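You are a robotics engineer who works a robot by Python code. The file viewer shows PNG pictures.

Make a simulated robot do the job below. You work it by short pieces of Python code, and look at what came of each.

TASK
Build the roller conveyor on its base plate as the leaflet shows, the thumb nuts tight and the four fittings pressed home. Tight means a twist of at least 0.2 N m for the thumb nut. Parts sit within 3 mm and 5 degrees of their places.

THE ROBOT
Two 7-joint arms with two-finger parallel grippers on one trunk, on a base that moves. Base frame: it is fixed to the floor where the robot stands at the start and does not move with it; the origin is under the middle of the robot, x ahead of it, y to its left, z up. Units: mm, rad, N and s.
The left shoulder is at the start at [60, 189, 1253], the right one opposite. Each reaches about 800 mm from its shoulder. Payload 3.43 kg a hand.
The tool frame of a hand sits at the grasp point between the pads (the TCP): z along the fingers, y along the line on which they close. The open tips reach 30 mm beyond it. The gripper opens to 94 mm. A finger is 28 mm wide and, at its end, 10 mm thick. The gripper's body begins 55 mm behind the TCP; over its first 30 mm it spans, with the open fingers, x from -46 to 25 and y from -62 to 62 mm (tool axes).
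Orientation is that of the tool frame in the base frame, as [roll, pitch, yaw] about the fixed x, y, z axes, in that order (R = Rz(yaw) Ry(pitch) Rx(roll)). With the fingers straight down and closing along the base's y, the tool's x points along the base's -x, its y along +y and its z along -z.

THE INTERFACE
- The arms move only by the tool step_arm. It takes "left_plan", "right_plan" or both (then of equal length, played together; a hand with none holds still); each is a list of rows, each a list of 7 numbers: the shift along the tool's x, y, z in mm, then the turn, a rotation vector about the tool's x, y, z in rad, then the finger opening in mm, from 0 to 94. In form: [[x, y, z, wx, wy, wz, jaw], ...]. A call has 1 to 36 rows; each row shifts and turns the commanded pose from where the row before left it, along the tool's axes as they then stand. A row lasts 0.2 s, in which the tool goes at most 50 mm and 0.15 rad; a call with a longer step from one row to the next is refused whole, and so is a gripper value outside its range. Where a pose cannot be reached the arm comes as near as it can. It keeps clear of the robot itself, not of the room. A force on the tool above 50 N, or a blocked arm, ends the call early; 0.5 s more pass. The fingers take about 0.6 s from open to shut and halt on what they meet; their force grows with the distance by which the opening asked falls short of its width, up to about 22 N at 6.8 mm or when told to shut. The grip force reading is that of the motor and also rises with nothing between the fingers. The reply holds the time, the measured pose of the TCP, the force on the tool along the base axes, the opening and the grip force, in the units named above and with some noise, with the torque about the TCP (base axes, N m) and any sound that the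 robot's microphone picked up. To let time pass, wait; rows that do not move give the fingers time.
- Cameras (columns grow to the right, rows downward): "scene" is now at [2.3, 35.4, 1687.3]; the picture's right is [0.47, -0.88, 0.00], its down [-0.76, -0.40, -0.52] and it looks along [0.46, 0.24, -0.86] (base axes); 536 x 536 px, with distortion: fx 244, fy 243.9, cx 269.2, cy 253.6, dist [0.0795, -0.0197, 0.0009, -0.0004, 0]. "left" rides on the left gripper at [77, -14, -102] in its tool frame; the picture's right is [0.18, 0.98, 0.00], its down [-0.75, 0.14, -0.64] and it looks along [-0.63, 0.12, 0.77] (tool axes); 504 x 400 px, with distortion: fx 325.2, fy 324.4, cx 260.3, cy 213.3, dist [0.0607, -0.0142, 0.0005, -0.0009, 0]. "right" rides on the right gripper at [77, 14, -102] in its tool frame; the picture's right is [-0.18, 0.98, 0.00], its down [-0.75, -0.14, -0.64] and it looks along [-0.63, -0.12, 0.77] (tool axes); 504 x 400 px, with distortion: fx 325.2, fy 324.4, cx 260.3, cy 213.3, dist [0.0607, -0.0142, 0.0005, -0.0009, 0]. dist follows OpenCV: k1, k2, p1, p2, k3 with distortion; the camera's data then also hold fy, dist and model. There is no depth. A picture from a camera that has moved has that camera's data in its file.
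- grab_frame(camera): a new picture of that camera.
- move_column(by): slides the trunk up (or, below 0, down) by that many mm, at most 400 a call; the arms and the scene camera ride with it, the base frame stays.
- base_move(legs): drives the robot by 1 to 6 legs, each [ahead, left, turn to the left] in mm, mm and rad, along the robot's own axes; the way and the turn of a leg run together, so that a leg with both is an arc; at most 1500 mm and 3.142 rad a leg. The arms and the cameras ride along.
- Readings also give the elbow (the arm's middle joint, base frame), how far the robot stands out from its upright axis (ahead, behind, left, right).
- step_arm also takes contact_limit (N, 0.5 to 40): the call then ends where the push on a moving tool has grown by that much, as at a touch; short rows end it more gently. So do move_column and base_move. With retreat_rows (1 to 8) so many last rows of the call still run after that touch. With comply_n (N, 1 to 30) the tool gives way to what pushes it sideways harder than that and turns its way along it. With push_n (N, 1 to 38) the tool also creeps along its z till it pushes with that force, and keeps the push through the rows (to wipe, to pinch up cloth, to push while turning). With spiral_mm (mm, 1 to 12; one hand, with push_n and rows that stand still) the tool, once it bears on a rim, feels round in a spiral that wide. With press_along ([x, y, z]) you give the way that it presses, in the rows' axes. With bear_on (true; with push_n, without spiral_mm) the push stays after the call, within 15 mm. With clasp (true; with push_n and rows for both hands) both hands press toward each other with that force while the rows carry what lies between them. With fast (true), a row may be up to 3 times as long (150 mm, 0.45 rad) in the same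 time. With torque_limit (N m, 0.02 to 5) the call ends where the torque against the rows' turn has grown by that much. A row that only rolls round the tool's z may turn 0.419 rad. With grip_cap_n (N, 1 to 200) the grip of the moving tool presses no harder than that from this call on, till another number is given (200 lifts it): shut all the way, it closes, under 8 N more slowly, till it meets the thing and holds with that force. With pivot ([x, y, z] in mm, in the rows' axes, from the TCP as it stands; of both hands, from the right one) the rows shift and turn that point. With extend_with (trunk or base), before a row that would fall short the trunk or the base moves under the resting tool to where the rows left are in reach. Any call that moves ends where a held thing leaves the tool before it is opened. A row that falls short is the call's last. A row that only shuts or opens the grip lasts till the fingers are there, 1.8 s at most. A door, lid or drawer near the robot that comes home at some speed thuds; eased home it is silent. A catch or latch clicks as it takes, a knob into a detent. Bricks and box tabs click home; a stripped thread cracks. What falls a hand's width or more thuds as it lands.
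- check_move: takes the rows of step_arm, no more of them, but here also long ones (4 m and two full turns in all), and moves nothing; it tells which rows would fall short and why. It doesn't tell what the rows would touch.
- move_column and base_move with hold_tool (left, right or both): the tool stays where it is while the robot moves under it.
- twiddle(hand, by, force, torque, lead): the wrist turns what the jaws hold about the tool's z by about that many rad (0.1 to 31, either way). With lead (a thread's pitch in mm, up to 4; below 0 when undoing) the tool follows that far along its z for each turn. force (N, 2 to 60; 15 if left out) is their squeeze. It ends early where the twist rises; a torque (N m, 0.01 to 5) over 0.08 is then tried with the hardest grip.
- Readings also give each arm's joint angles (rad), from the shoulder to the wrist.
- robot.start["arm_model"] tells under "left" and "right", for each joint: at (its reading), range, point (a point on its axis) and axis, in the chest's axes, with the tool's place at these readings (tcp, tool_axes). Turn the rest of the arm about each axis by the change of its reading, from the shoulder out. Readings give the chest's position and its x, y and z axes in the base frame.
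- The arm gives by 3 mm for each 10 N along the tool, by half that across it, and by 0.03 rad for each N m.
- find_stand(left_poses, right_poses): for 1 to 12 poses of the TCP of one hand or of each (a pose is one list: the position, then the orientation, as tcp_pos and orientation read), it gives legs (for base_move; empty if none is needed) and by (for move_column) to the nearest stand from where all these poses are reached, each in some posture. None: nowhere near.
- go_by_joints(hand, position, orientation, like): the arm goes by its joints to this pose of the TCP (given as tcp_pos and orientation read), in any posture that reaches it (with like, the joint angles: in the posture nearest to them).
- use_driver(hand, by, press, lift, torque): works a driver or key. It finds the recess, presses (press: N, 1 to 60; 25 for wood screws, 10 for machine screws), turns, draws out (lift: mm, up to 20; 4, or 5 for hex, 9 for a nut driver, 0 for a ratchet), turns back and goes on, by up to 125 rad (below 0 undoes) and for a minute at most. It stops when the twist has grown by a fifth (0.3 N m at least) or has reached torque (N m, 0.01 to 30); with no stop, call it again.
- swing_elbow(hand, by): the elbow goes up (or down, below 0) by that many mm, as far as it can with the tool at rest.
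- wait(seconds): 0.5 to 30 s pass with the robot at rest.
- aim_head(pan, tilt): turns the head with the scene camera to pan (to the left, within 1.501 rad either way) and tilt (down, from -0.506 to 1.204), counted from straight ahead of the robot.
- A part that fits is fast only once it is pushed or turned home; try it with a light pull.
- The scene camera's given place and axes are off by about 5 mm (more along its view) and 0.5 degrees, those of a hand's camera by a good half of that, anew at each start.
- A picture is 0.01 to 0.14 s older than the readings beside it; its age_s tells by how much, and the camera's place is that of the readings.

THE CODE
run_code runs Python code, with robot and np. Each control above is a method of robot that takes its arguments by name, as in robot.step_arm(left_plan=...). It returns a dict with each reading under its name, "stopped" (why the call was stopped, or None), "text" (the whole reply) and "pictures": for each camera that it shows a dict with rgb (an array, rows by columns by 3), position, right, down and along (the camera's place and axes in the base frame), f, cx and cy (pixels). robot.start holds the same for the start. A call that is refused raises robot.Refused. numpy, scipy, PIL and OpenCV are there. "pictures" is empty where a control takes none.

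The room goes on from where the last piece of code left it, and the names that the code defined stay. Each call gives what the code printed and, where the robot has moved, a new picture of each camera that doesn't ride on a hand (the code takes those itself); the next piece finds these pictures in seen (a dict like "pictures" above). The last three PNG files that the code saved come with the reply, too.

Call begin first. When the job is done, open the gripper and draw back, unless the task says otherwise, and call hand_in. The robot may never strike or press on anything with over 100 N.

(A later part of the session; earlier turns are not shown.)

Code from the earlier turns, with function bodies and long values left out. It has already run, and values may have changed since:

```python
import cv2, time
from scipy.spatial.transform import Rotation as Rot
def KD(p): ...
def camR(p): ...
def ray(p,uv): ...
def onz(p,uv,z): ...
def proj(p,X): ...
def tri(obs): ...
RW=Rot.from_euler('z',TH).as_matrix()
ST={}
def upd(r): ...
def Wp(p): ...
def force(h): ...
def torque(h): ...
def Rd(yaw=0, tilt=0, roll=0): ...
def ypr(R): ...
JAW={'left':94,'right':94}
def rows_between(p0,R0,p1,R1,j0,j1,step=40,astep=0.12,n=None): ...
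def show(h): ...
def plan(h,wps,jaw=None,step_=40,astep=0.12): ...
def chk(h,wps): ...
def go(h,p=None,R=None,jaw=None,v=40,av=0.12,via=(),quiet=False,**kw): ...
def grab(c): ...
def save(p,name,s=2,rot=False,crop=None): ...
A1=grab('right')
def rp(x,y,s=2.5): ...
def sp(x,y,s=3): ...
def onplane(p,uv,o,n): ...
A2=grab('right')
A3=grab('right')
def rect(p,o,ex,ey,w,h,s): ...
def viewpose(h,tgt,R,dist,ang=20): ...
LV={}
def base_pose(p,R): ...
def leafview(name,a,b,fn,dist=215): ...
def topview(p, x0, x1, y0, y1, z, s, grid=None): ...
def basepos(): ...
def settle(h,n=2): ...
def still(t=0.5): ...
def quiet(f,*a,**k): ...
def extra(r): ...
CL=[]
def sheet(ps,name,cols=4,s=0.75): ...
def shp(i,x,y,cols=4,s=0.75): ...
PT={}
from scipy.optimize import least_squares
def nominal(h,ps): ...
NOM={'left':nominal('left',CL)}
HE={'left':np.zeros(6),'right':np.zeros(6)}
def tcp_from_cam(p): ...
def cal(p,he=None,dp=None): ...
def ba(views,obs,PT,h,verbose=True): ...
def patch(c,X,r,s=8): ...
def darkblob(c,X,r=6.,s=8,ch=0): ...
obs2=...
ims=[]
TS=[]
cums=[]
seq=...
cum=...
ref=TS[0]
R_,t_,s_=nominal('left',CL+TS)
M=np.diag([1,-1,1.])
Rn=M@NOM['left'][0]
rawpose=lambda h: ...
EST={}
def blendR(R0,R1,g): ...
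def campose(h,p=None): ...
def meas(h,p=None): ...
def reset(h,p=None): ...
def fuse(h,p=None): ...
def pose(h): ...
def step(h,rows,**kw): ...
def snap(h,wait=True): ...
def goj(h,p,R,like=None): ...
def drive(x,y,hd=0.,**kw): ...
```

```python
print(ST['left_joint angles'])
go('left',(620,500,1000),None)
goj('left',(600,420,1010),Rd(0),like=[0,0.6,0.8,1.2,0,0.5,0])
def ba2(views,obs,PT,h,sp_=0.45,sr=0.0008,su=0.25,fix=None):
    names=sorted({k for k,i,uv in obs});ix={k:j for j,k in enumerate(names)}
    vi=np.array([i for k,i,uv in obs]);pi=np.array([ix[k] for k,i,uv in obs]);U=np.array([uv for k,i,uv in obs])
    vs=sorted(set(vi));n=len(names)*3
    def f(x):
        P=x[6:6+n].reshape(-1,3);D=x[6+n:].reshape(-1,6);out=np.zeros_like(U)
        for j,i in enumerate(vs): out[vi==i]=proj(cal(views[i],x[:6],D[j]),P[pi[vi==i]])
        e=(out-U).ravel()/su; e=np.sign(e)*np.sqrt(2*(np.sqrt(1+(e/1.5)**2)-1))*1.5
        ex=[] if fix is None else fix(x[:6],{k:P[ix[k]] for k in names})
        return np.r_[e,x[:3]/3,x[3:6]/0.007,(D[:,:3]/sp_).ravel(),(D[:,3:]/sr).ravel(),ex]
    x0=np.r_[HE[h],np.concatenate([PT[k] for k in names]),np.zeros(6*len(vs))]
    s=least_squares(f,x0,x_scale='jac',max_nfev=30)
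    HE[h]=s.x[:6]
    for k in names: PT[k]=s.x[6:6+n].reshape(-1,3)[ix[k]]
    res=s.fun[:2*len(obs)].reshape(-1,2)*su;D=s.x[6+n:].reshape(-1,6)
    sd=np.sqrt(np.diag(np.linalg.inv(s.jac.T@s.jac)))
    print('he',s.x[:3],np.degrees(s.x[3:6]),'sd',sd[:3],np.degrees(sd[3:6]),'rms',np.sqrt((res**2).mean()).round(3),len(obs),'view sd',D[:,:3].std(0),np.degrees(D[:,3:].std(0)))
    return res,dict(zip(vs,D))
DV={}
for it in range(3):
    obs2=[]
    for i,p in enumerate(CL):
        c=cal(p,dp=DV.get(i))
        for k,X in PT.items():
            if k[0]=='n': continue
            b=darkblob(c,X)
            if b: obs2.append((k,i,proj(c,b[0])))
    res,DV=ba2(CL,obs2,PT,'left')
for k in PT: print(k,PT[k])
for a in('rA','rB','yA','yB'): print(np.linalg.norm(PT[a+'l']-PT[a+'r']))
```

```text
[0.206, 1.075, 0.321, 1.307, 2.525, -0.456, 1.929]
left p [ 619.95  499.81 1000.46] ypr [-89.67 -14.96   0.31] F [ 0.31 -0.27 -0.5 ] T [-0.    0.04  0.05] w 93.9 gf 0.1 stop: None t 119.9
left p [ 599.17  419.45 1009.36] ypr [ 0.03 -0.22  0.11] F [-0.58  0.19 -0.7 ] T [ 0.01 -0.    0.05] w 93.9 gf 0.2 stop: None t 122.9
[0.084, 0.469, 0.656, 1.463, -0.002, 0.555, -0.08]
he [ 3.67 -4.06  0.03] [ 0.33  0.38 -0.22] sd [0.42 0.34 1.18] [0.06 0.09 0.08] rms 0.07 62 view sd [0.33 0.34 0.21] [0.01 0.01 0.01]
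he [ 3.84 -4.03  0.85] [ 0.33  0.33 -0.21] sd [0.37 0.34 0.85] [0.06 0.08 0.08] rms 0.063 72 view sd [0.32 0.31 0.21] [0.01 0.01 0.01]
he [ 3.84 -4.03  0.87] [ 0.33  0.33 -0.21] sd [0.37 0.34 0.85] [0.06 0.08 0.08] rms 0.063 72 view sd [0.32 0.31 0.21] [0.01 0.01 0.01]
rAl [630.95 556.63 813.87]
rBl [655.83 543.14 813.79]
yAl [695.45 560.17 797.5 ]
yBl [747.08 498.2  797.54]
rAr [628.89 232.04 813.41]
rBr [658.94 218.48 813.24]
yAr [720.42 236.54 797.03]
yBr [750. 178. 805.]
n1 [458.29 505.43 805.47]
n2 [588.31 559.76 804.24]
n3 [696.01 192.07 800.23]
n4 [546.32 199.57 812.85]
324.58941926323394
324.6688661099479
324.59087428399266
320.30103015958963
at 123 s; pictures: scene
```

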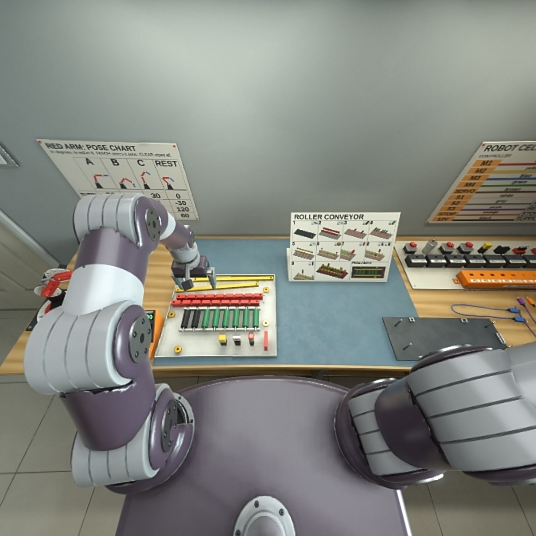

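```python
def jaw(h,w,n=1,**kw):
    r=step(h,[[0,0,0,0,0,0,w]]*n,**kw);return r
go('left',(600,80,1000),Rd(0))
FJ={}
for w in (60,30,14,0):
    jaw('left',w);FJ[w]=snap('left');print(w,ST['left_gripper_width'],ST['left_grasp_force'])
jaw('left',94);FJ[94]=snap('left')
def toolcam(h):
    Rc=Rot.from_rotvec(HE[h][3:6]).as_matrix()@NOM[h][0]
    q={k:v for k,v in CL[0].items() if k in('f','fy','cx','cy','dist')};q['position']=NOM[h][1]+HE[h][:3];q['right'],q['down'],q['along']=Rc.T;return q
def draw(a,c,lines,s,col=(255,0,255),off=(0,0)):
    for L in lines:
        uv=(proj(c,np.array(L,float))+.5-np.array(off))*s-.5
        cv2.polylines(a,[np.round(uv*8).astype(np.int32)],False,col,1,cv2.LINE_AA,3)
ims=[]
for w in (60,30,14,0):
    cr=(150,80,370,280);s=3
    a=cv2.resize(FJ[w]['rgb'][cr[1]:cr[3],cr[0]:cr[2]],None,fx=s,fy=s,interpolation=cv2.INTER_CUBIC);ww=FJ[w]['w']/2
    draw(a,toolcam('left'),[[(14,y,-20),(14,y,30),(-14,y,30),(-14,y,-20)] for y in(-ww,ww)]+[[(0,-ww,30),(0,ww,30)],[(0,-ww,0),(0,ww,0)]],s,off=cr[:2]);ims.append(a[::-1,::-1])
sheet(ims,'a.png',2,1)
```

```text
left p [ 600.83   80.27 1000.64] ypr [-0.05 -0.09  0.12] F [ 0.27 -0.14 -0.4 ] T [0.04 0.   0.  ] w 93.9 gf 0.0 stop: None t 125.4
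60 60.1 0.0
30 29.9 0.1
14 13.8 0.1
0 0.0 16.9
at 131 s; pictures: scene, a.png
```

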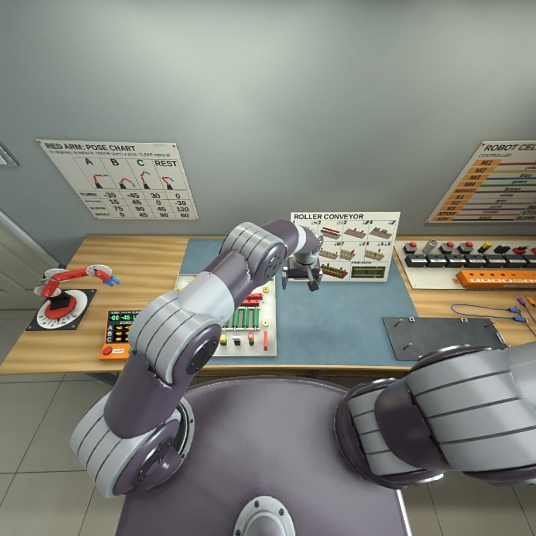

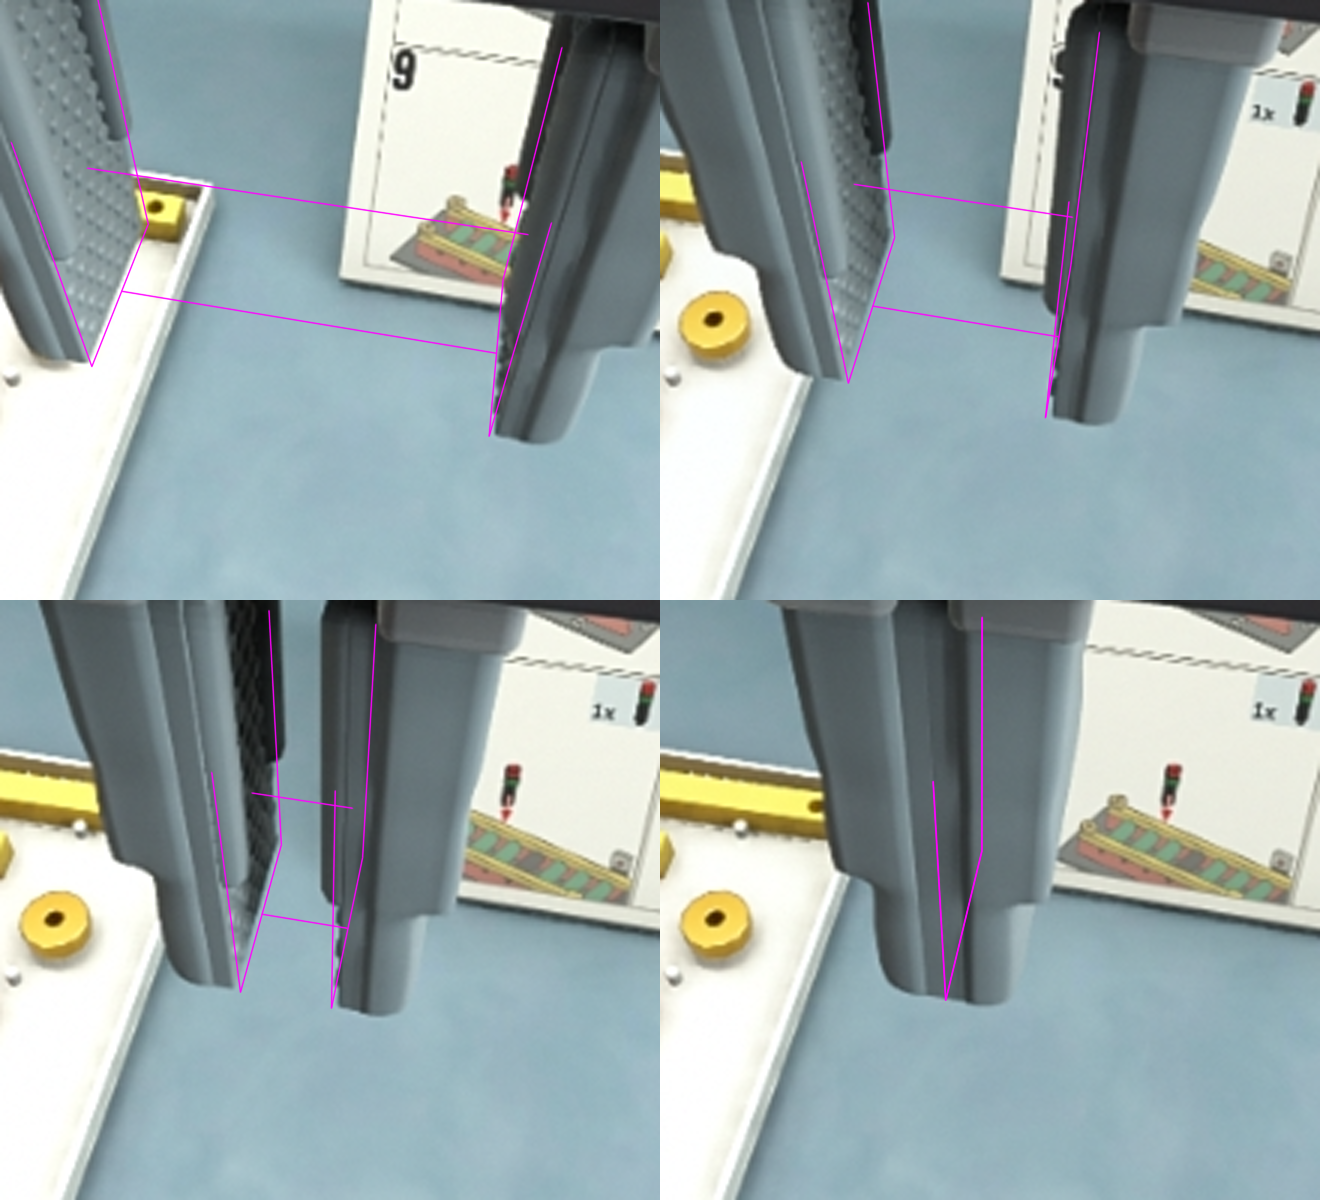

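```python
def box(c,ex,hx,hy,z0,z1):
    ex=np.array([ex[0],ex[1],0.]);ex/=np.linalg.norm(ex);ey=np.array([-ex[1],ex[0],0]);c=np.array([c[0],c[1],0.])
    P=[c+a*hx*ex+b*hy*ey for a,b in((1,1),(1,-1),(-1,-1),(-1,1),(1,1))]
    L=[[q+[0,0,z] for q in P] for z in(z0,z1)]+[[q+[0,0,z0],q+[0,0,z1]] for q in P[:4]]
    return dens(L)
def dens(L,st=8):
    out=[]
    for l in L:
        l=np.array(l,float);o=[l[0]]
        for a,b in zip(l[:-1],l[1:]):
            n=max(1,int(np.linalg.norm(b-a)/st));o+=[a+(b-a)*(i+1)/n for i in range(n)]
        out.append(np.array(o))
    return out
def circ(c,r,n=(0,0,1),m=32):
    n=np.array(n,float);n/=np.linalg.norm(n);a=np.cross(n,[1,0,0] if abs(n[0])<.9 else[0,1,0]);a/=np.linalg.norm(a);b=np.cross(n,a)
    t=np.linspace(0,2*np.pi,m+1);return np.array(c,float)+r*(np.cos(t)[:,None]*a+np.sin(t)[:,None]*b)
def draw(a,c,lines,s,col=(255,0,255),off=(0,0)):
    for L in lines:
        u0=proj(c,np.array(L,float));uv=(u0+.5-np.array(off))*s-.5;ok=u0[:,0]>-900
        for i in range(len(uv)-1):
            if ok[i] and ok[i+1]: cv2.line(a,tuple(np.round(uv[i]*8).astype(int).tolist()),tuple(np.round(uv[i+1]*8).astype(int).tolist()),col,1,cv2.LINE_AA,3)
def zoom(c,X,half=50,s=6,lines=(),col=(255,0,255),rot=True,gamma=1):
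    u=proj(c,np.array(X,float)) if len(X)==3 else np.array(X);hx,hy=(half,half) if np.isscalar(half) else half
    x0=int(u[0]-hx);y0=int(u[1]-hy)
    A=np.array([[s,0,-x0*s+s/2-.5],[0,s,-y0*s+s/2-.5]],float)
    a=cv2.warpAffine(c['rgb'],A,(2*hx*s,2*hy*s),flags=cv2.INTER_CUBIC)
    if gamma!=1: a=(255*(a/255.)**gamma).astype(np.uint8)
    draw(a,c,lines,s,col,(x0,y0))
    return np.ascontiguousarray(a[::-1,::-1]) if rot else a
CC=[cal(p,dp=DV.get(i)) for i,p in enumerate(CL)]
def barL(a,z0,hw=7,ext=7.5):
    l,r=PT[a+'l'],PT[a+'r'];return box((l+r)/2,l-r,162.3+ext,hw,z0,l[2])
L=barL('rA',785)+barL('rB',785)+barL('yA',785)
sheet([zoom(CC[16],PT['rAl']+[15,-20,-10],(80,60),4,L),zoom(CC[20],PT['rBl']+[10,-20,-10],(80,60),4,L),zoom(CC[10],PT['rAr']+[30,10,-10],(80,60),4,L),zoom(CC[9],PT['rBr']+[10,20,-10],(80,60),4,L)],'a.png',2,1)
```

```text
at 131 s; pictures: a.png
```

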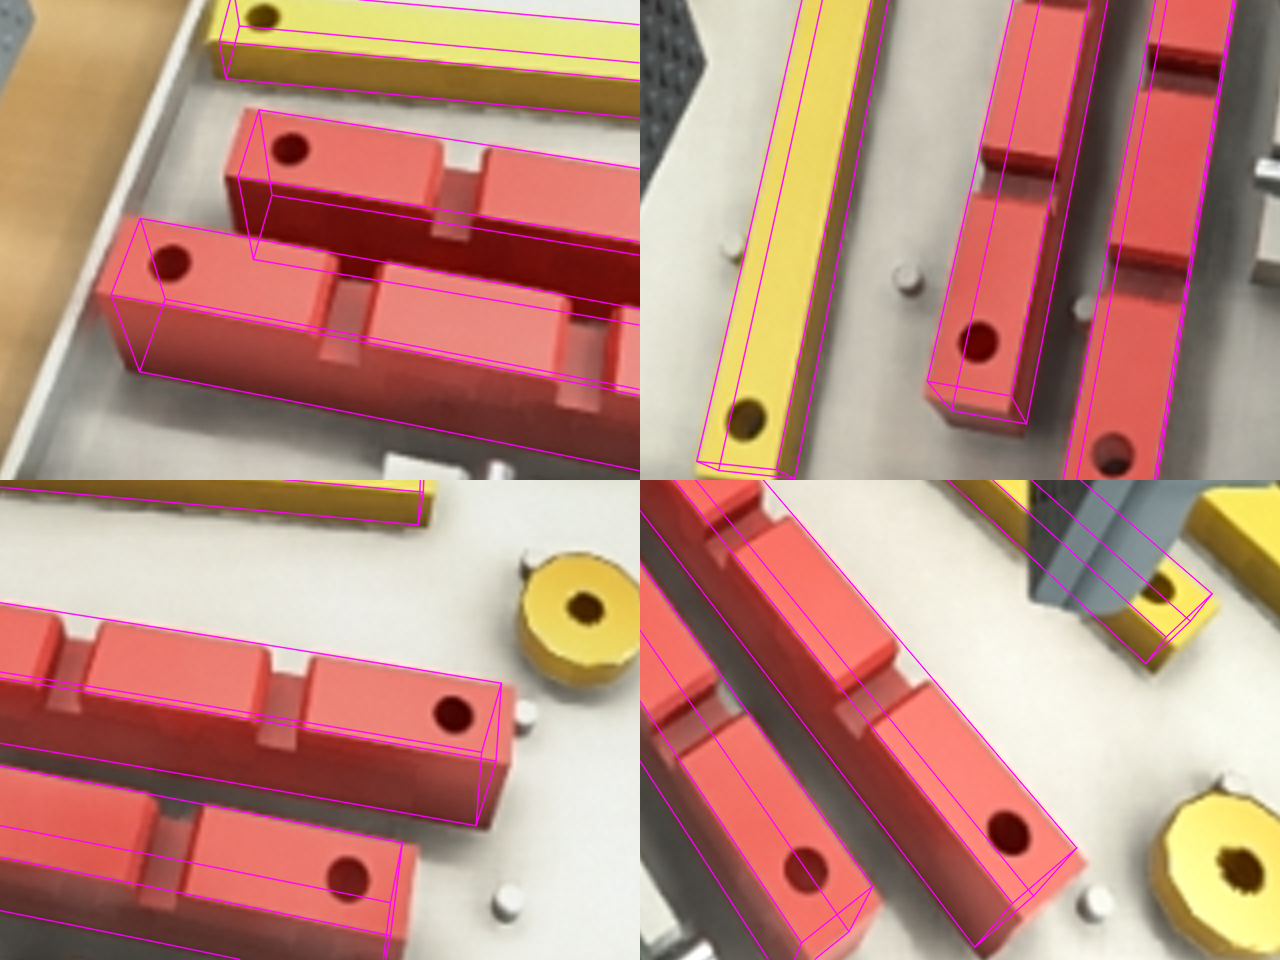

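```python
go('left',(430,640,1050),Rd(0),via=[((520,400,1030),Rd(0))])
go('right',(560,100,1020),Rd(0),via=[((480,-200,1040),Rd(0))])
CR=[]
for pos,yaw,tilt in [((600,260,980),0,0),((650,230,910),0,0),((610,220,910),0,15),((640,240,910),45,0),((650,250,905),90,0),((640,240,960),90,0),((660,220,920),135,0),((640,250,910),-45,0),((640,260,905),-90,0),((620,260,960),-90,0),((630,260,910),-30,0),((560,220,920),0,10)]:
    R=Rd(yaw,tilt);c=chk('right',[(pos,R)])
    if not c.startswith('every'): print(pos,c[:120]);continue
    r=go('right',pos,R,quiet=True)
    CR.append(snap('right'));show('right');print(ST['right_joint angles'])
sheet(CR,'a.png')
```

```text
(pose re-synced)
left p [ 428.23  639.56 1048.39] ypr [-0.09  0.53 -0.17] F [-0.55  1.31 -0.3 ] T [-0.    0.01  0.  ] w 93.6 gf 0.0 stop: None t 135.2
right p [ 559.91  101.36 1020.44] ypr [ 0.06  0.03 -0.06] F [ 0.31 -0.05  0.3 ] T [-0.01 -0.03 -0.06] w 93.8 gf 0.0 stop: None t 139.4
right p [599.34 260.18 980.11] ypr [ 0.01 -0.08 -0.17] F [-0.53  0.28  0.4 ] T [-0.02  0.    0.  ] w 93.8 gf 0.1 stop: None t 141.4
[-0.56, 0.728, 0.613, 1.093, 0.0, 0.707, 0.557]
right p [649.69 230.58 910.19] ypr [ 0.02  0.01 -0.04] F [0.62 1.6  0.3 ] T [-0.02  0.   -0.04] w 93.8 gf 0.2 stop: None t 143.0
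[-0.457, 1.035, 0.522, 0.864, 0.0, 0.719, 0.454]
right p [609.6  219.82 909.79] ypr [ 0.03 15.08  0.01] F [-0.53  0.28 -0.7 ] T [-0.   -0.02  0.01] w 93.8 gf 0.1 stop: None t 144.6
[-0.531, 0.688, 0.899, 1.082, -0.504, 0.274, 1.002]
right p [639.95 240.12 910.34] ypr [44.96  0.06  0.16] F [-0.44  0.23  0.2 ] T [ 0.02 -0.    0.  ] w 93.8 gf 0.1 stop: None t 146.9
[-0.476, 1.047, 0.447, 0.969, 0.01, 0.675, -0.316]
right p [650.04 249.94 904.46] ypr [89.93 -0.04 -0.03] F [-0.18 -0.13 -0.4 ] T [-0.04 -0.01 -0.04] w 93.8 gf 0.0 stop: None t 149.4
[-0.489, 1.129, 0.394, 0.888, 0.0, 0.728, -1.079]
right p [640.31 240.09 959.87] ypr [90.1  -0.02 -0.07] F [ 0.89 -0.24 -0.9 ] T [ 0.03 -0.01 -0.01] w 93.8 gf 0.0 stop: None t 151.0
[-0.48, 0.92, 0.443, 1.044, -0.002, 0.733, -1.094]
right p [660.26 219.57 920.01] ypr [134.89  -0.02   0.01] F [-0.65  0.91  0.3 ] T [-0.02  0.01  0.  ] w 93.8 gf 0.1 stop: None t 154.0
[-0.426, 1.061, 0.415, 0.942, 0.0, 0.723, -1.93]
right p [639.51 250.4  909.88] ypr [-44.91  -0.02  -0.12] F [-0.73 -0.74  0.6 ] T [-0.01 -0.02 -0.03] w 93.8 gf 0.0 stop: None t 160.3
[-0.499, 1.073, 0.421, 0.953, -0.002, 0.695, 1.279]
right p [640.46 260.16 905.  ] ypr [-90.09  -0.04   0.03] F [-0.2 -0.8 -0.1] T [ 0.    0.01 -0.02] w 93.8 gf 0.0 stop: None t 162.8
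[-0.515, 1.105, 0.405, 0.927, 0.002, 0.7, 2.082]
right p [619.62 259.5  959.63] ypr [-90.03  -0.1    0.06] F [-0.14 -0.27  0.2 ] T [-0.02  0.03  0.01] w 93.8 gf 0.1 stop: None t 164.1
[-0.534, 0.887, 0.461, 1.096, 0.002, 0.695, 2.101]
   (pose re-synced)
right p [630.25 259.89 910.2 ] ypr [-29.61   0.18  -0.2 ] F [ 0.08 -0.27 -0.9 ] T [-0.03 -0.02 -0.01] w 93.8 gf 0.1 stop: None t 166.8
[-0.525, 1.056, 0.431, 0.976, -0.005, 0.677, 1.047]
right p [559.09 219.62 919.92] ypr [-0.16 10.1   0.08] F [ 0.   0.  -0.6] T [ 0.   -0.01  0.01] w 93.8 gf 0.0 stop: None t 168.7
[-0.571, 0.614, 0.808, 1.347, -0.405, 0.239, 0.965]
at 169 s; pictures: scene, a.png
```

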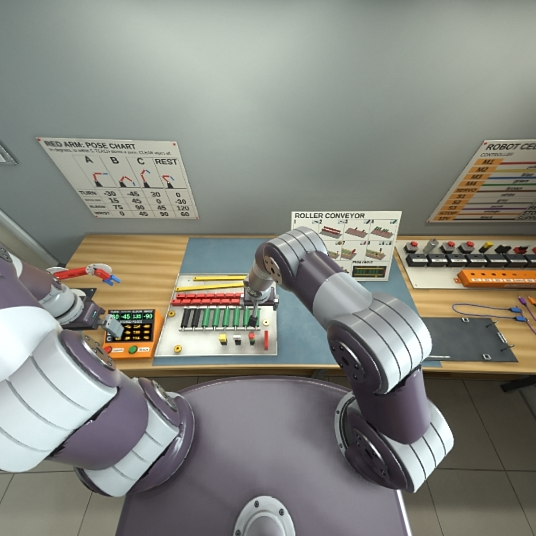

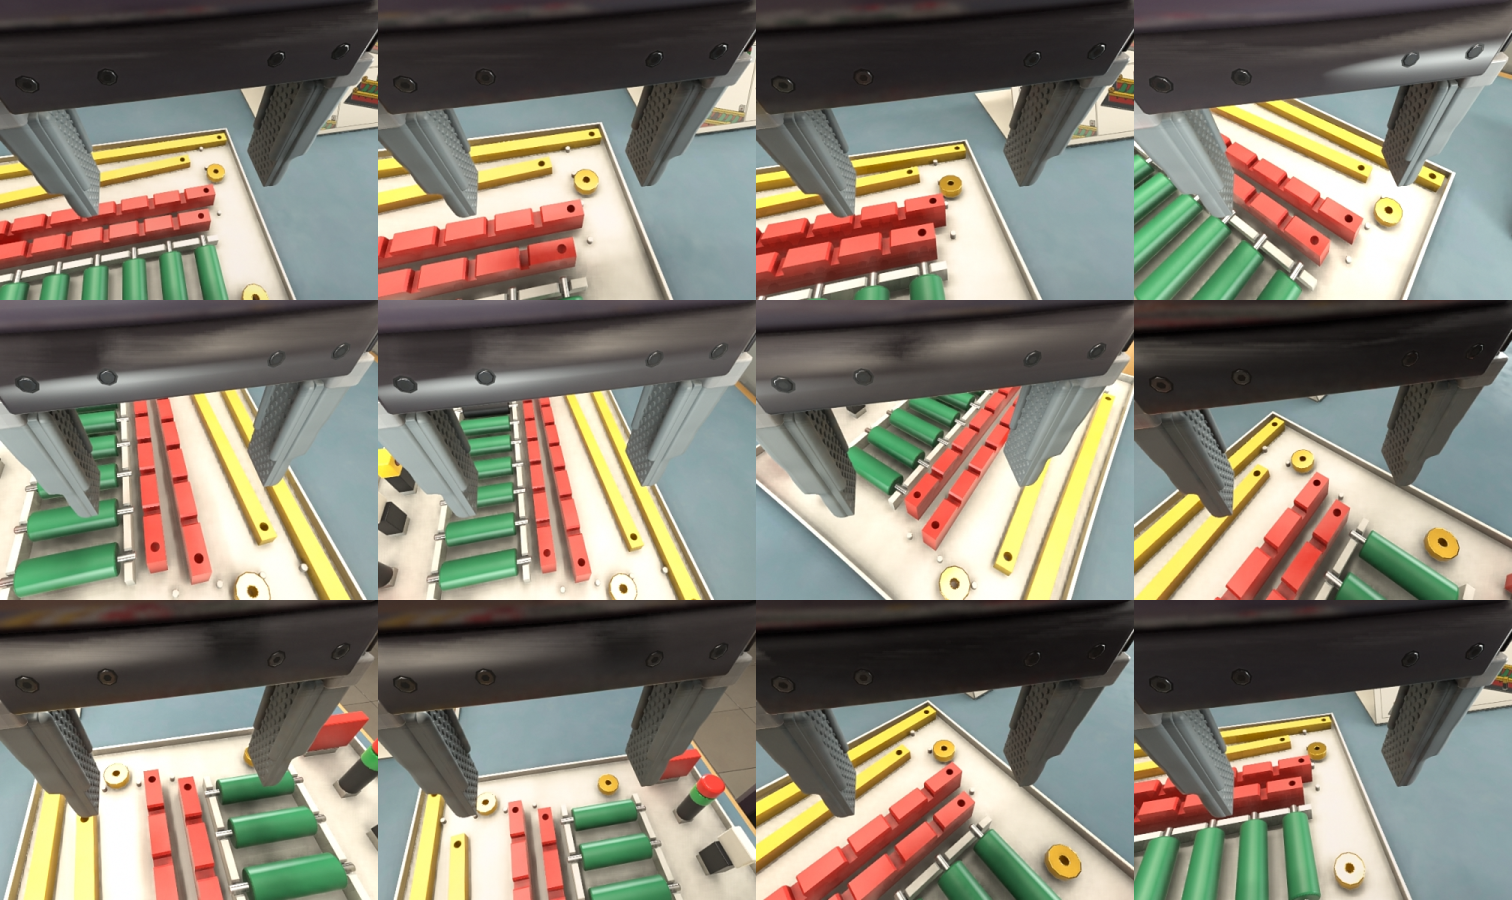

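```python
man=[('rAr',1,561,248),('rBr',1,570,208),('yAr',1,541,164),('yBr',1,591,134),('rAr',4,155,548),('rBr',4,198,558),('yAr',4,264,526),('rAr',8,187,787),('rBr',8,152,779),('yBr',6,1107,399),('yBr',10,929,711)]
o=[(k,i,shp(i,x,y)) for k,i,x,y in man]
PR={k:PT[k].copy() for k in('rAr','rBr','yAr','yBr')};PR['yBr'][2]=797
fixL=lambda he,P: np.concatenate([(P[k]-PT[k])/0.3 for k in('rAr','rBr','yAr')])
res,DR=ba2(CR,o,PR,'right',su=1,fix=fixL)
for it in range(3):
    o=[]
    for i,p in enumerate(CR):
        c=cal(p,dp=DR.get(i))
        for k,X in PR.items():
            b=darkblob(c,X)
            if b:o.append((k,i,proj(c,b[0])))
    res,DR=ba2(CR,o,PR,'right',fix=None if it==1 else fixL)
    for k in PR: print(k,PR[k],PR[k]-PT[k])
PT['yBr']=PR['yBr'];print(np.linalg.norm(PT['yBr']-PT['yBl']))
```

```text
he [-0.81  4.14 -0.37] [ 1.67  0.22 -0.03] sd [1.26 1.27 1.66] [0.33 0.33 0.3 ] rms 6.445 11 view sd [0.42 0.31 0.35] [0. 0. 0.]
he [-0.61 -1.47  1.54] [ 0.14 -0.09  0.05] sd [0.64 0.52 0.77] [0.11 0.14 0.17] rms 0.061 32 view sd [0.34 0.38 0.19] [0.01 0.01 0.01]
rAr [628.76 232.41 813.38] [-0.13  0.36 -0.03]
rBr [658.78 218.81 813.35] [-0.16  0.32  0.11]
yAr [720.43 236.65 797.04] [0.01 0.11 0.01]
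yBr [650.34 251.88 925.62] [-99.66  73.88 120.62]
he [-1.32 -1.86  0.59] [ 0.09 -0.12 -0.15] sd [0.75 0.59 2.01] [0.11 0.15 0.26] rms 0.063 35 view sd [0.32 0.44 0.11] [0.01 0.01 0.01]
rAr [628.78 232.65 816.2 ] [-0.12  0.6   2.79]
rBr [658.56 219.26 816.2 ] [-0.38  0.78  2.96]
yAr [719.6  237.14 800.04] [-0.82  0.6   3.  ]
yBr [650.34 251.88 925.62] [-99.66  73.88 120.62]
he [-0.66 -1.8   1.8 ] [ 0.08 -0.1  -0.06] sd [0.62 0.51 0.76] [0.11 0.13 0.17] rms 0.068 35 view sd [0.33 0.5  0.18] [0.01 0.01 0.01]
rAr [628.8  232.33 813.38] [-0.1   0.29 -0.02]
rBr [658.8  218.8  813.34] [-0.14  0.31  0.1 ]
yAr [720.34 236.73 797.04] [-0.08  0.19  0.01]
yBr [650.34 251.88 925.62] [-99.66  73.88 120.62]
294.00286804528827
at 169 s; pictures: none, as the robot has not moved
```

```python
PR['yBr']=onz(cal(CR[1]),shp(1,591,134),797.1)
for it in range(2):
    o=[]
    for i,p in enumerate(CR):
        c=cal(p,dp=DR.get(i))
        for k,X in PR.items():
            b=darkblob(c,X)
            if b:o.append((k,i,proj(c,b[0])))
    res,DR=ba2(CR,o,PR,'right',fix=fixL)
PT['yBr']=PR['yBr'];print(PT['yBr'],np.linalg.norm(PT['yBr']-PT['yBl']))
CCR=[cal(p,dp=DR.get(i)) for i,p in enumerate(CR)]
ww=47
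fl=[[(14,y,-20),(14,y,30),(-14,y,30),(-14,y,-20)] for y in(-ww,ww)]
ims=[]
for h,p in(('left',FJ[94]),('right',CR[1])):
    c=toolcam(h);c['rgb']=p['rgb']
    ims+=[zoom(c,(0,y,20),50,5,dens(fl)) for y in(ww,-ww)]
sheet(ims,'a.png',2,1)
save(topview(CC[15],420,780,160,600,800,3,20),'b.png',1)
```

```text
he [-0.6  -1.77  1.93] [ 0.09 -0.13 -0.06] sd [0.59 0.49 0.74] [0.1  0.13 0.16] rms 0.067 42 view sd [0.33 0.5  0.17] [0.01 0.01 0.01]
he [-0.6  -1.76  1.93] [ 0.09 -0.13 -0.06] sd [0.59 0.49 0.74] [0.1  0.13 0.16] rms 0.067 42 view sd [0.33 0.5  0.17] [0.01 0.01 0.01]
[751.39 173.77 797.06] 324.4558242734358
at 169 s; pictures: a.png, b.png
```

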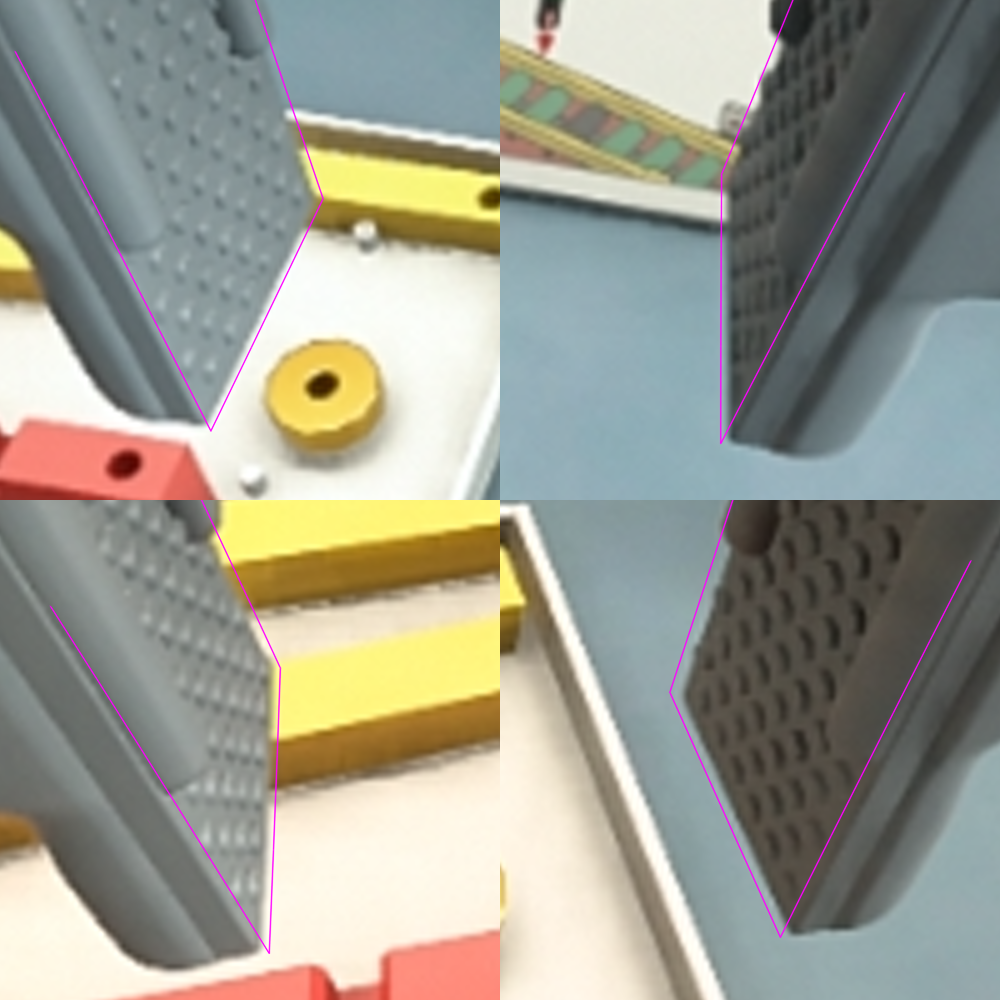

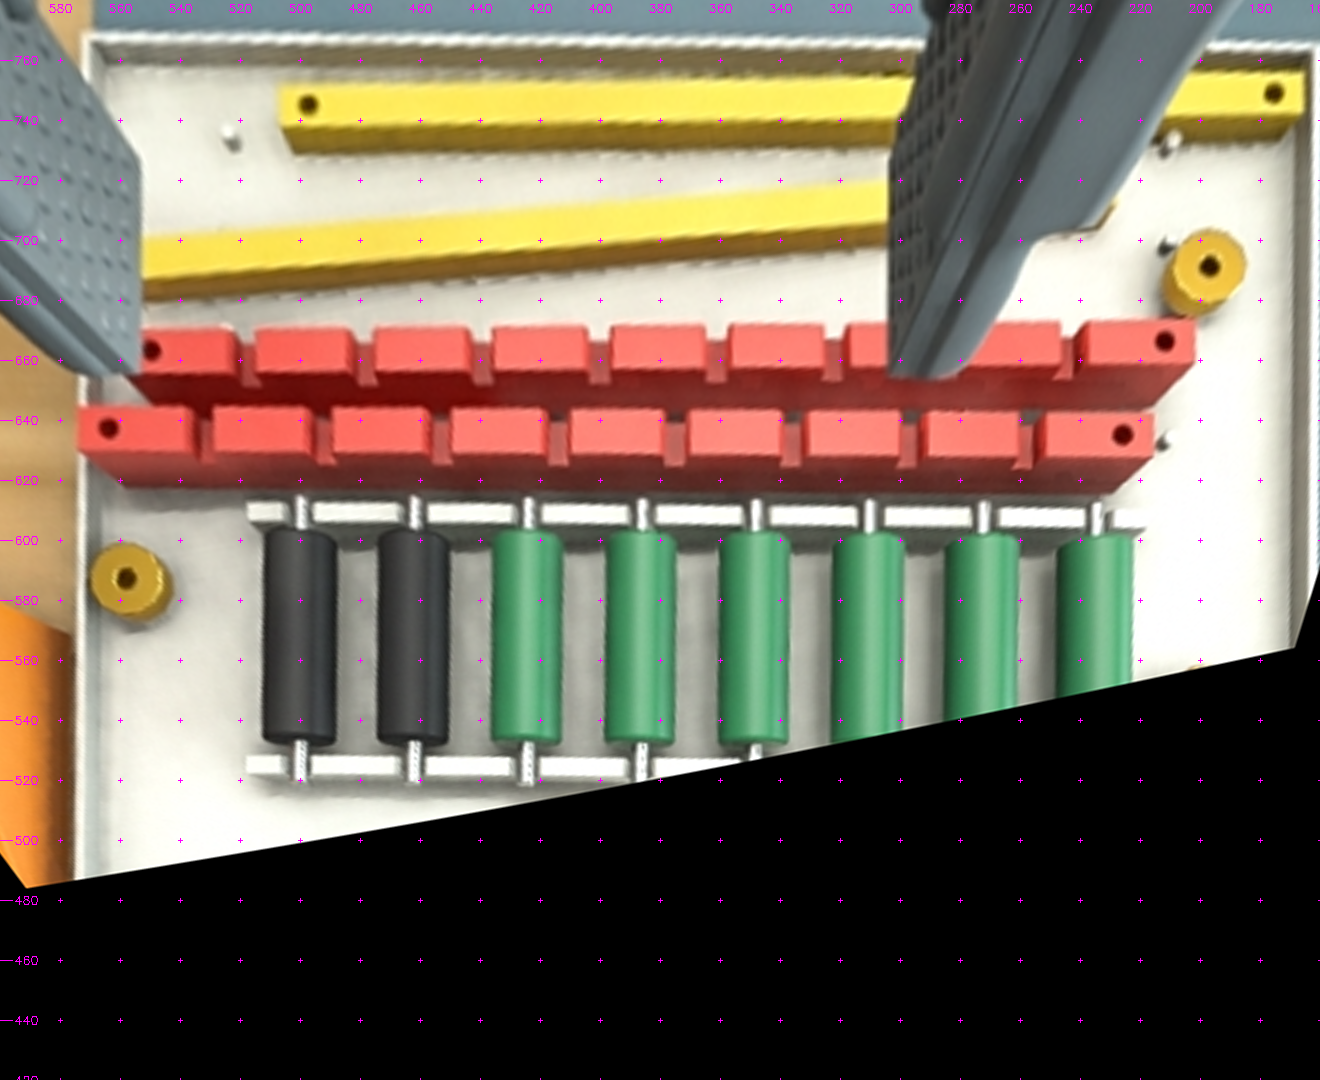

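```python
def rel(x,y,z):
    b=basepos();return np.array([b[0]+x,b[1]+y,z])
go('right',rel(330,-270,1020),Rd(0),via=[((540,200,1000),Rd(0))])
go('left',rel(330,260,1020),Rd(0))
drive(60,-470)
show('left');show('right');print(ST['stands out'],ST['left_joint angles'],ST['right_joint angles'])
a=snap('left');b=snap('right');save(a,'a.png',2.5,True);save(b,'b.png',2.5,True)
```

```text
right p [ 467.06  -69.43 1020.35] ypr [-0.12  0.06  0.2 ] F [-0.66  0.46 -0.6 ] T [-0.02 -0.01 -0.02] w 93.8 gf 0.1 stop: None t 171.2
   (pose re-synced)
left p [ 468.52  462.16 1017.89] ypr [ 0.13 -0.57  0.23] F [ 0.7  -0.82  0.3 ] T [0.02 0.01 0.  ] w 93.6 gf 0.0 stop: None t 172.5
base [  52.93 -470.54] -0.8 None 176.9
left p [ 387.09 -208.6  1019.26] ypr [-0.06 -0.42 -0.09] F [ 0.45 -0.01 -0.2 ] T [ 0.   -0.01  0.04] w 93.6 gf 0.1 stop: None t 176.9
right p [ 383.93 -742.62 1019.05] ypr [-0.4   0.02  0.08] F [ 0.21 -0.68  0.3 ] T [ 0.01 -0.03  0.  ] w 93.8 gf 0.1 stop: None t 176.9
[379.0, 259.0, 326.0, 332.0] [0.274, 0.127, 0.826, 1.901, 0.003, 0.295, -0.274] [0.297, 0.166, 0.761, 1.944, 0.012, 0.269, -0.305]
at 178 s; pictures: scene, a.png, b.png
```

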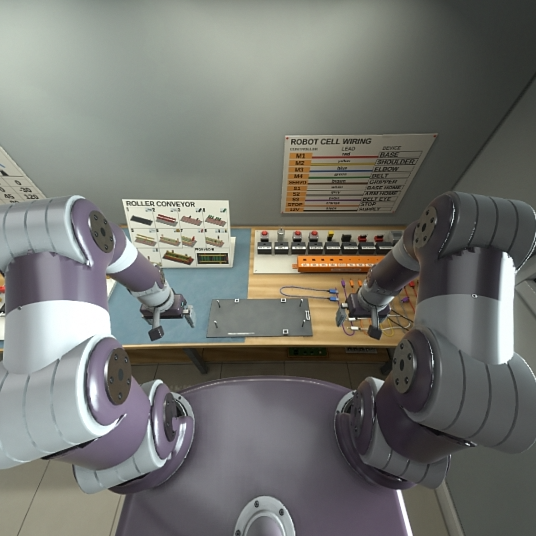

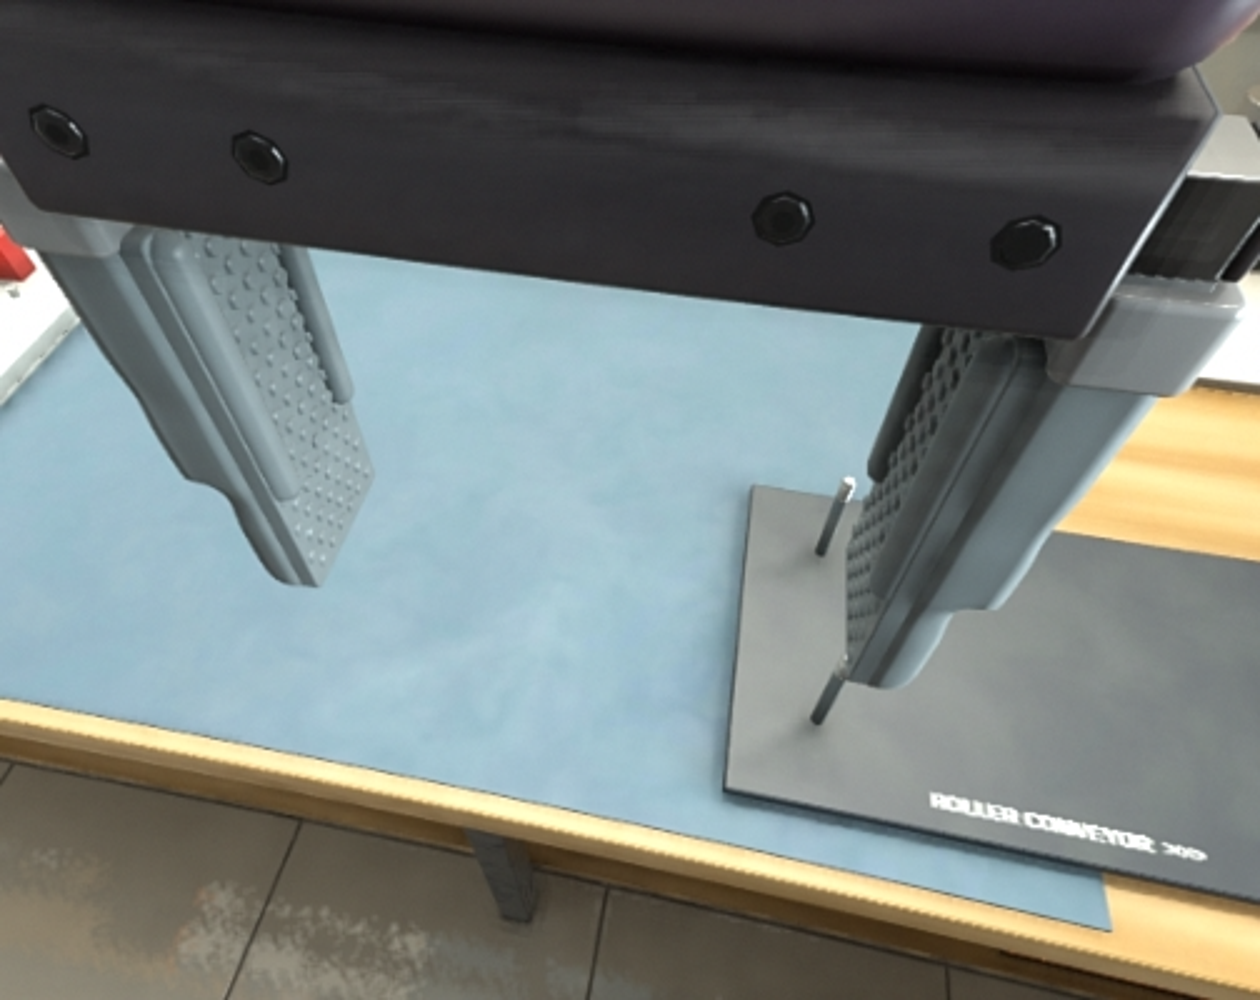

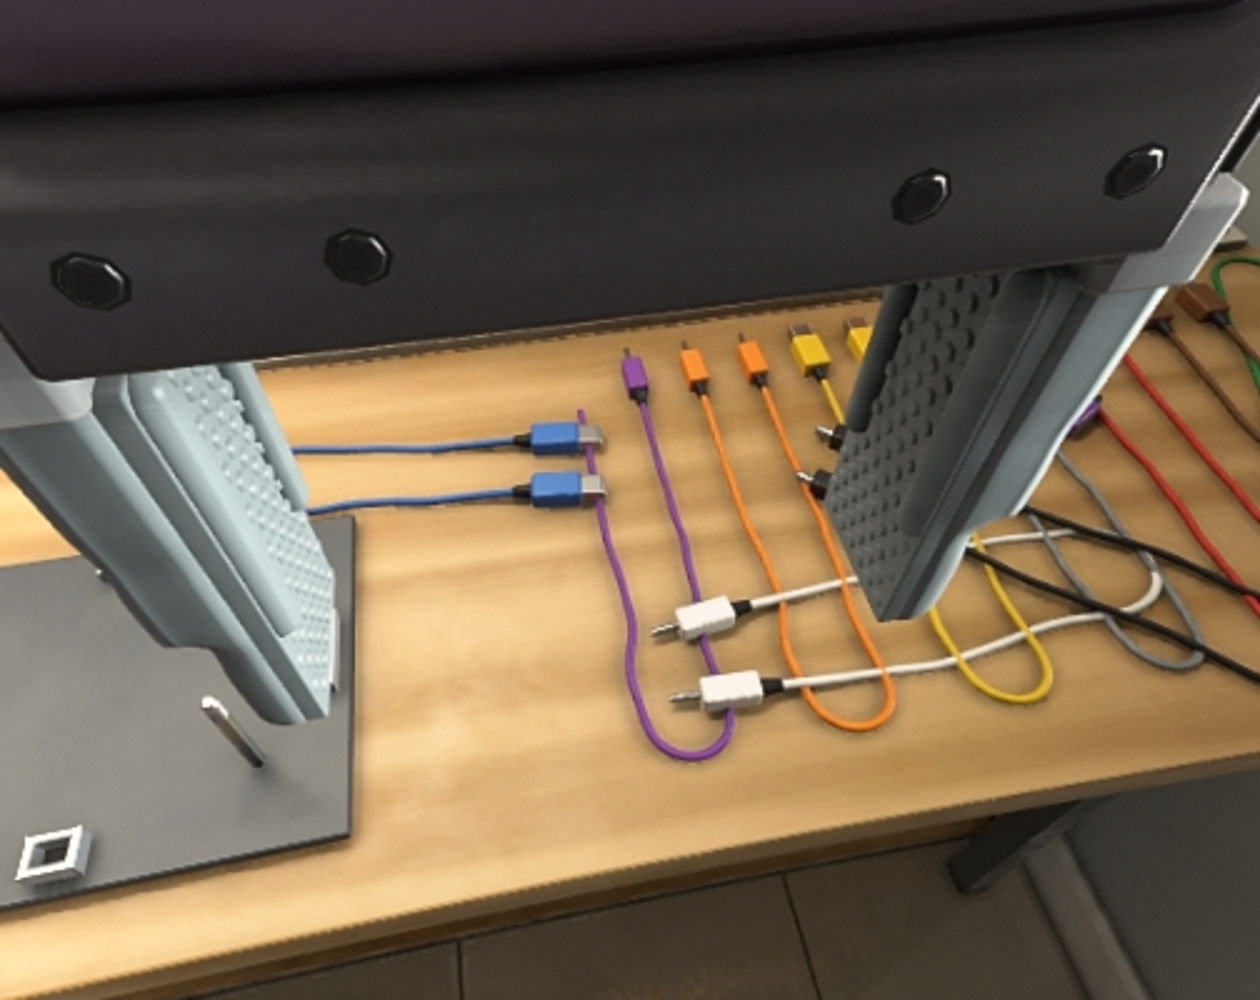

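```python
go('right',(300,-930,1020),Rd(0))
PV=[]
for pos,yaw,tilt in [((480,-300,900),0,0),((540,-310,895),0,0),((490,-290,895),-90,0),((490,-300,895),90,0),((490,-440,930),0,0),((490,-600,895),90,0),((480,-590,900),0,0),((540,-590,895),0,0),((490,-590,895),-90,0),((470,-540,895),-90,0)]:
    R=Rd(yaw,tilt);c=chk('left',[(pos,R)])
    if not c.startswith('every'): print(pos,c[:120]);continue
    r=go('left',pos,R,quiet=True)
    PV.append(snap('left'));show('left');print(ST['left_joint angles'])
sheet(PV,'a.png',3,1)
```

```text
right p [ 299.73 -929.55 1020.28] ypr [0.11 0.11 0.12] F [ 0.03 -0.58  0.2 ] T [ 0.02 -0.03  0.02] w 93.8 gf 0.0 stop: None t 180.3
left p [ 480.36 -301.3   900.01] ypr [ 0.01 -0.02  0.24] F [1.09 0.78 0.  ] T [-0.    0.01 -0.02] w 93.6 gf 0.1 stop: None t 182.3
[-0.047, 0.665, 0.805, 1.417, -0.009, 0.25, 0.059]
left p [ 539.46 -310.04  895.58] ypr [-0.02 -0.04 -0.08] F [ 0.34 -0.63 -0.2 ] T [ 0.   -0.01  0.  ] w 93.6 gf 0.0 stop: None t 183.6
[-0.054, 0.834, 0.674, 1.213, 0.014, 0.417, 0.045]
left p [ 488.8  -290.94  894.88] ypr [-90.03   0.01   0.03] F [-0.76  0.06  0.2 ] T [ 0.02 -0.02 -0.02] w 93.6 gf 0.0 stop: None t 187.2
[-0.012, 0.709, 0.784, 1.375, 0.005, 0.274, -1.557]
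(490, -300, 895) left hand would fall short: row 1 (row 1: joint 7 at its end (1 is at the shoulder); short by 5.0 mm and 1.553 rad; anot
left p [ 490.35 -439.79  930.61] ypr [-0.06  0.13  0.01] F [-0.35  0.41 -0.2 ] T [-0.02  0.    0.01] w 93.6 gf 0.0 stop: None t 190.9
[-0.389, 0.688, 0.693, 1.353, 0.005, 0.401, 0.386]
left p [ 489.68 -600.86  895.58] ypr [89.87  0.05  0.18] F [ 0.13 -0.41 -0.4 ] T [ 0.    0.04 -0.03] w 93.6 gf 0.0 stop: None t 194.8
[-0.698, 1.072, 0.468, 0.963, 0.003, 0.639, 2.269]
left p [ 481.34 -590.36  899.48] ypr [0.04 0.07 0.04] F [-0.36 -0.04  0.3 ] T [ 0.02 -0.    0.01] w 93.6 gf 0.0 stop: None t 198.5
[-0.695, 1.005, 0.513, 1.035, -0.002, 0.585, 0.703]
left p [ 539.67 -589.32  895.62] ypr [ 0.1   0.01 -0.  ] F [-0.23 -0.22  0.2 ] T [-0.01 -0.   -0.01] w 93.6 gf 0.0 stop: None t 200.0
[-0.621, 1.211, 0.358, 0.815, 0.0, 0.754, 0.632]
left p [ 490.08 -590.36  895.2 ] ypr [-90.     0.07  -0.11] F [0.82 0.7  0.1 ] T [ 0.01  0.   -0.01] w 93.6 gf 0.0 stop: None t 203.8
[-0.679, 1.045, 0.489, 1.0, 0.007, 0.607, -0.89]
left p [ 469.74 -539.12  895.49] ypr [-89.92   0.1   -0.04] F [-0.57  0.41  0.4 ] T [0.   0.   0.02] w 93.6 gf 0.0 stop: None t 205.1
[-0.62, 0.888, 0.616, 1.185, 0.009, 0.454, -0.953]
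at 205 s; pictures: scene, a.png
```

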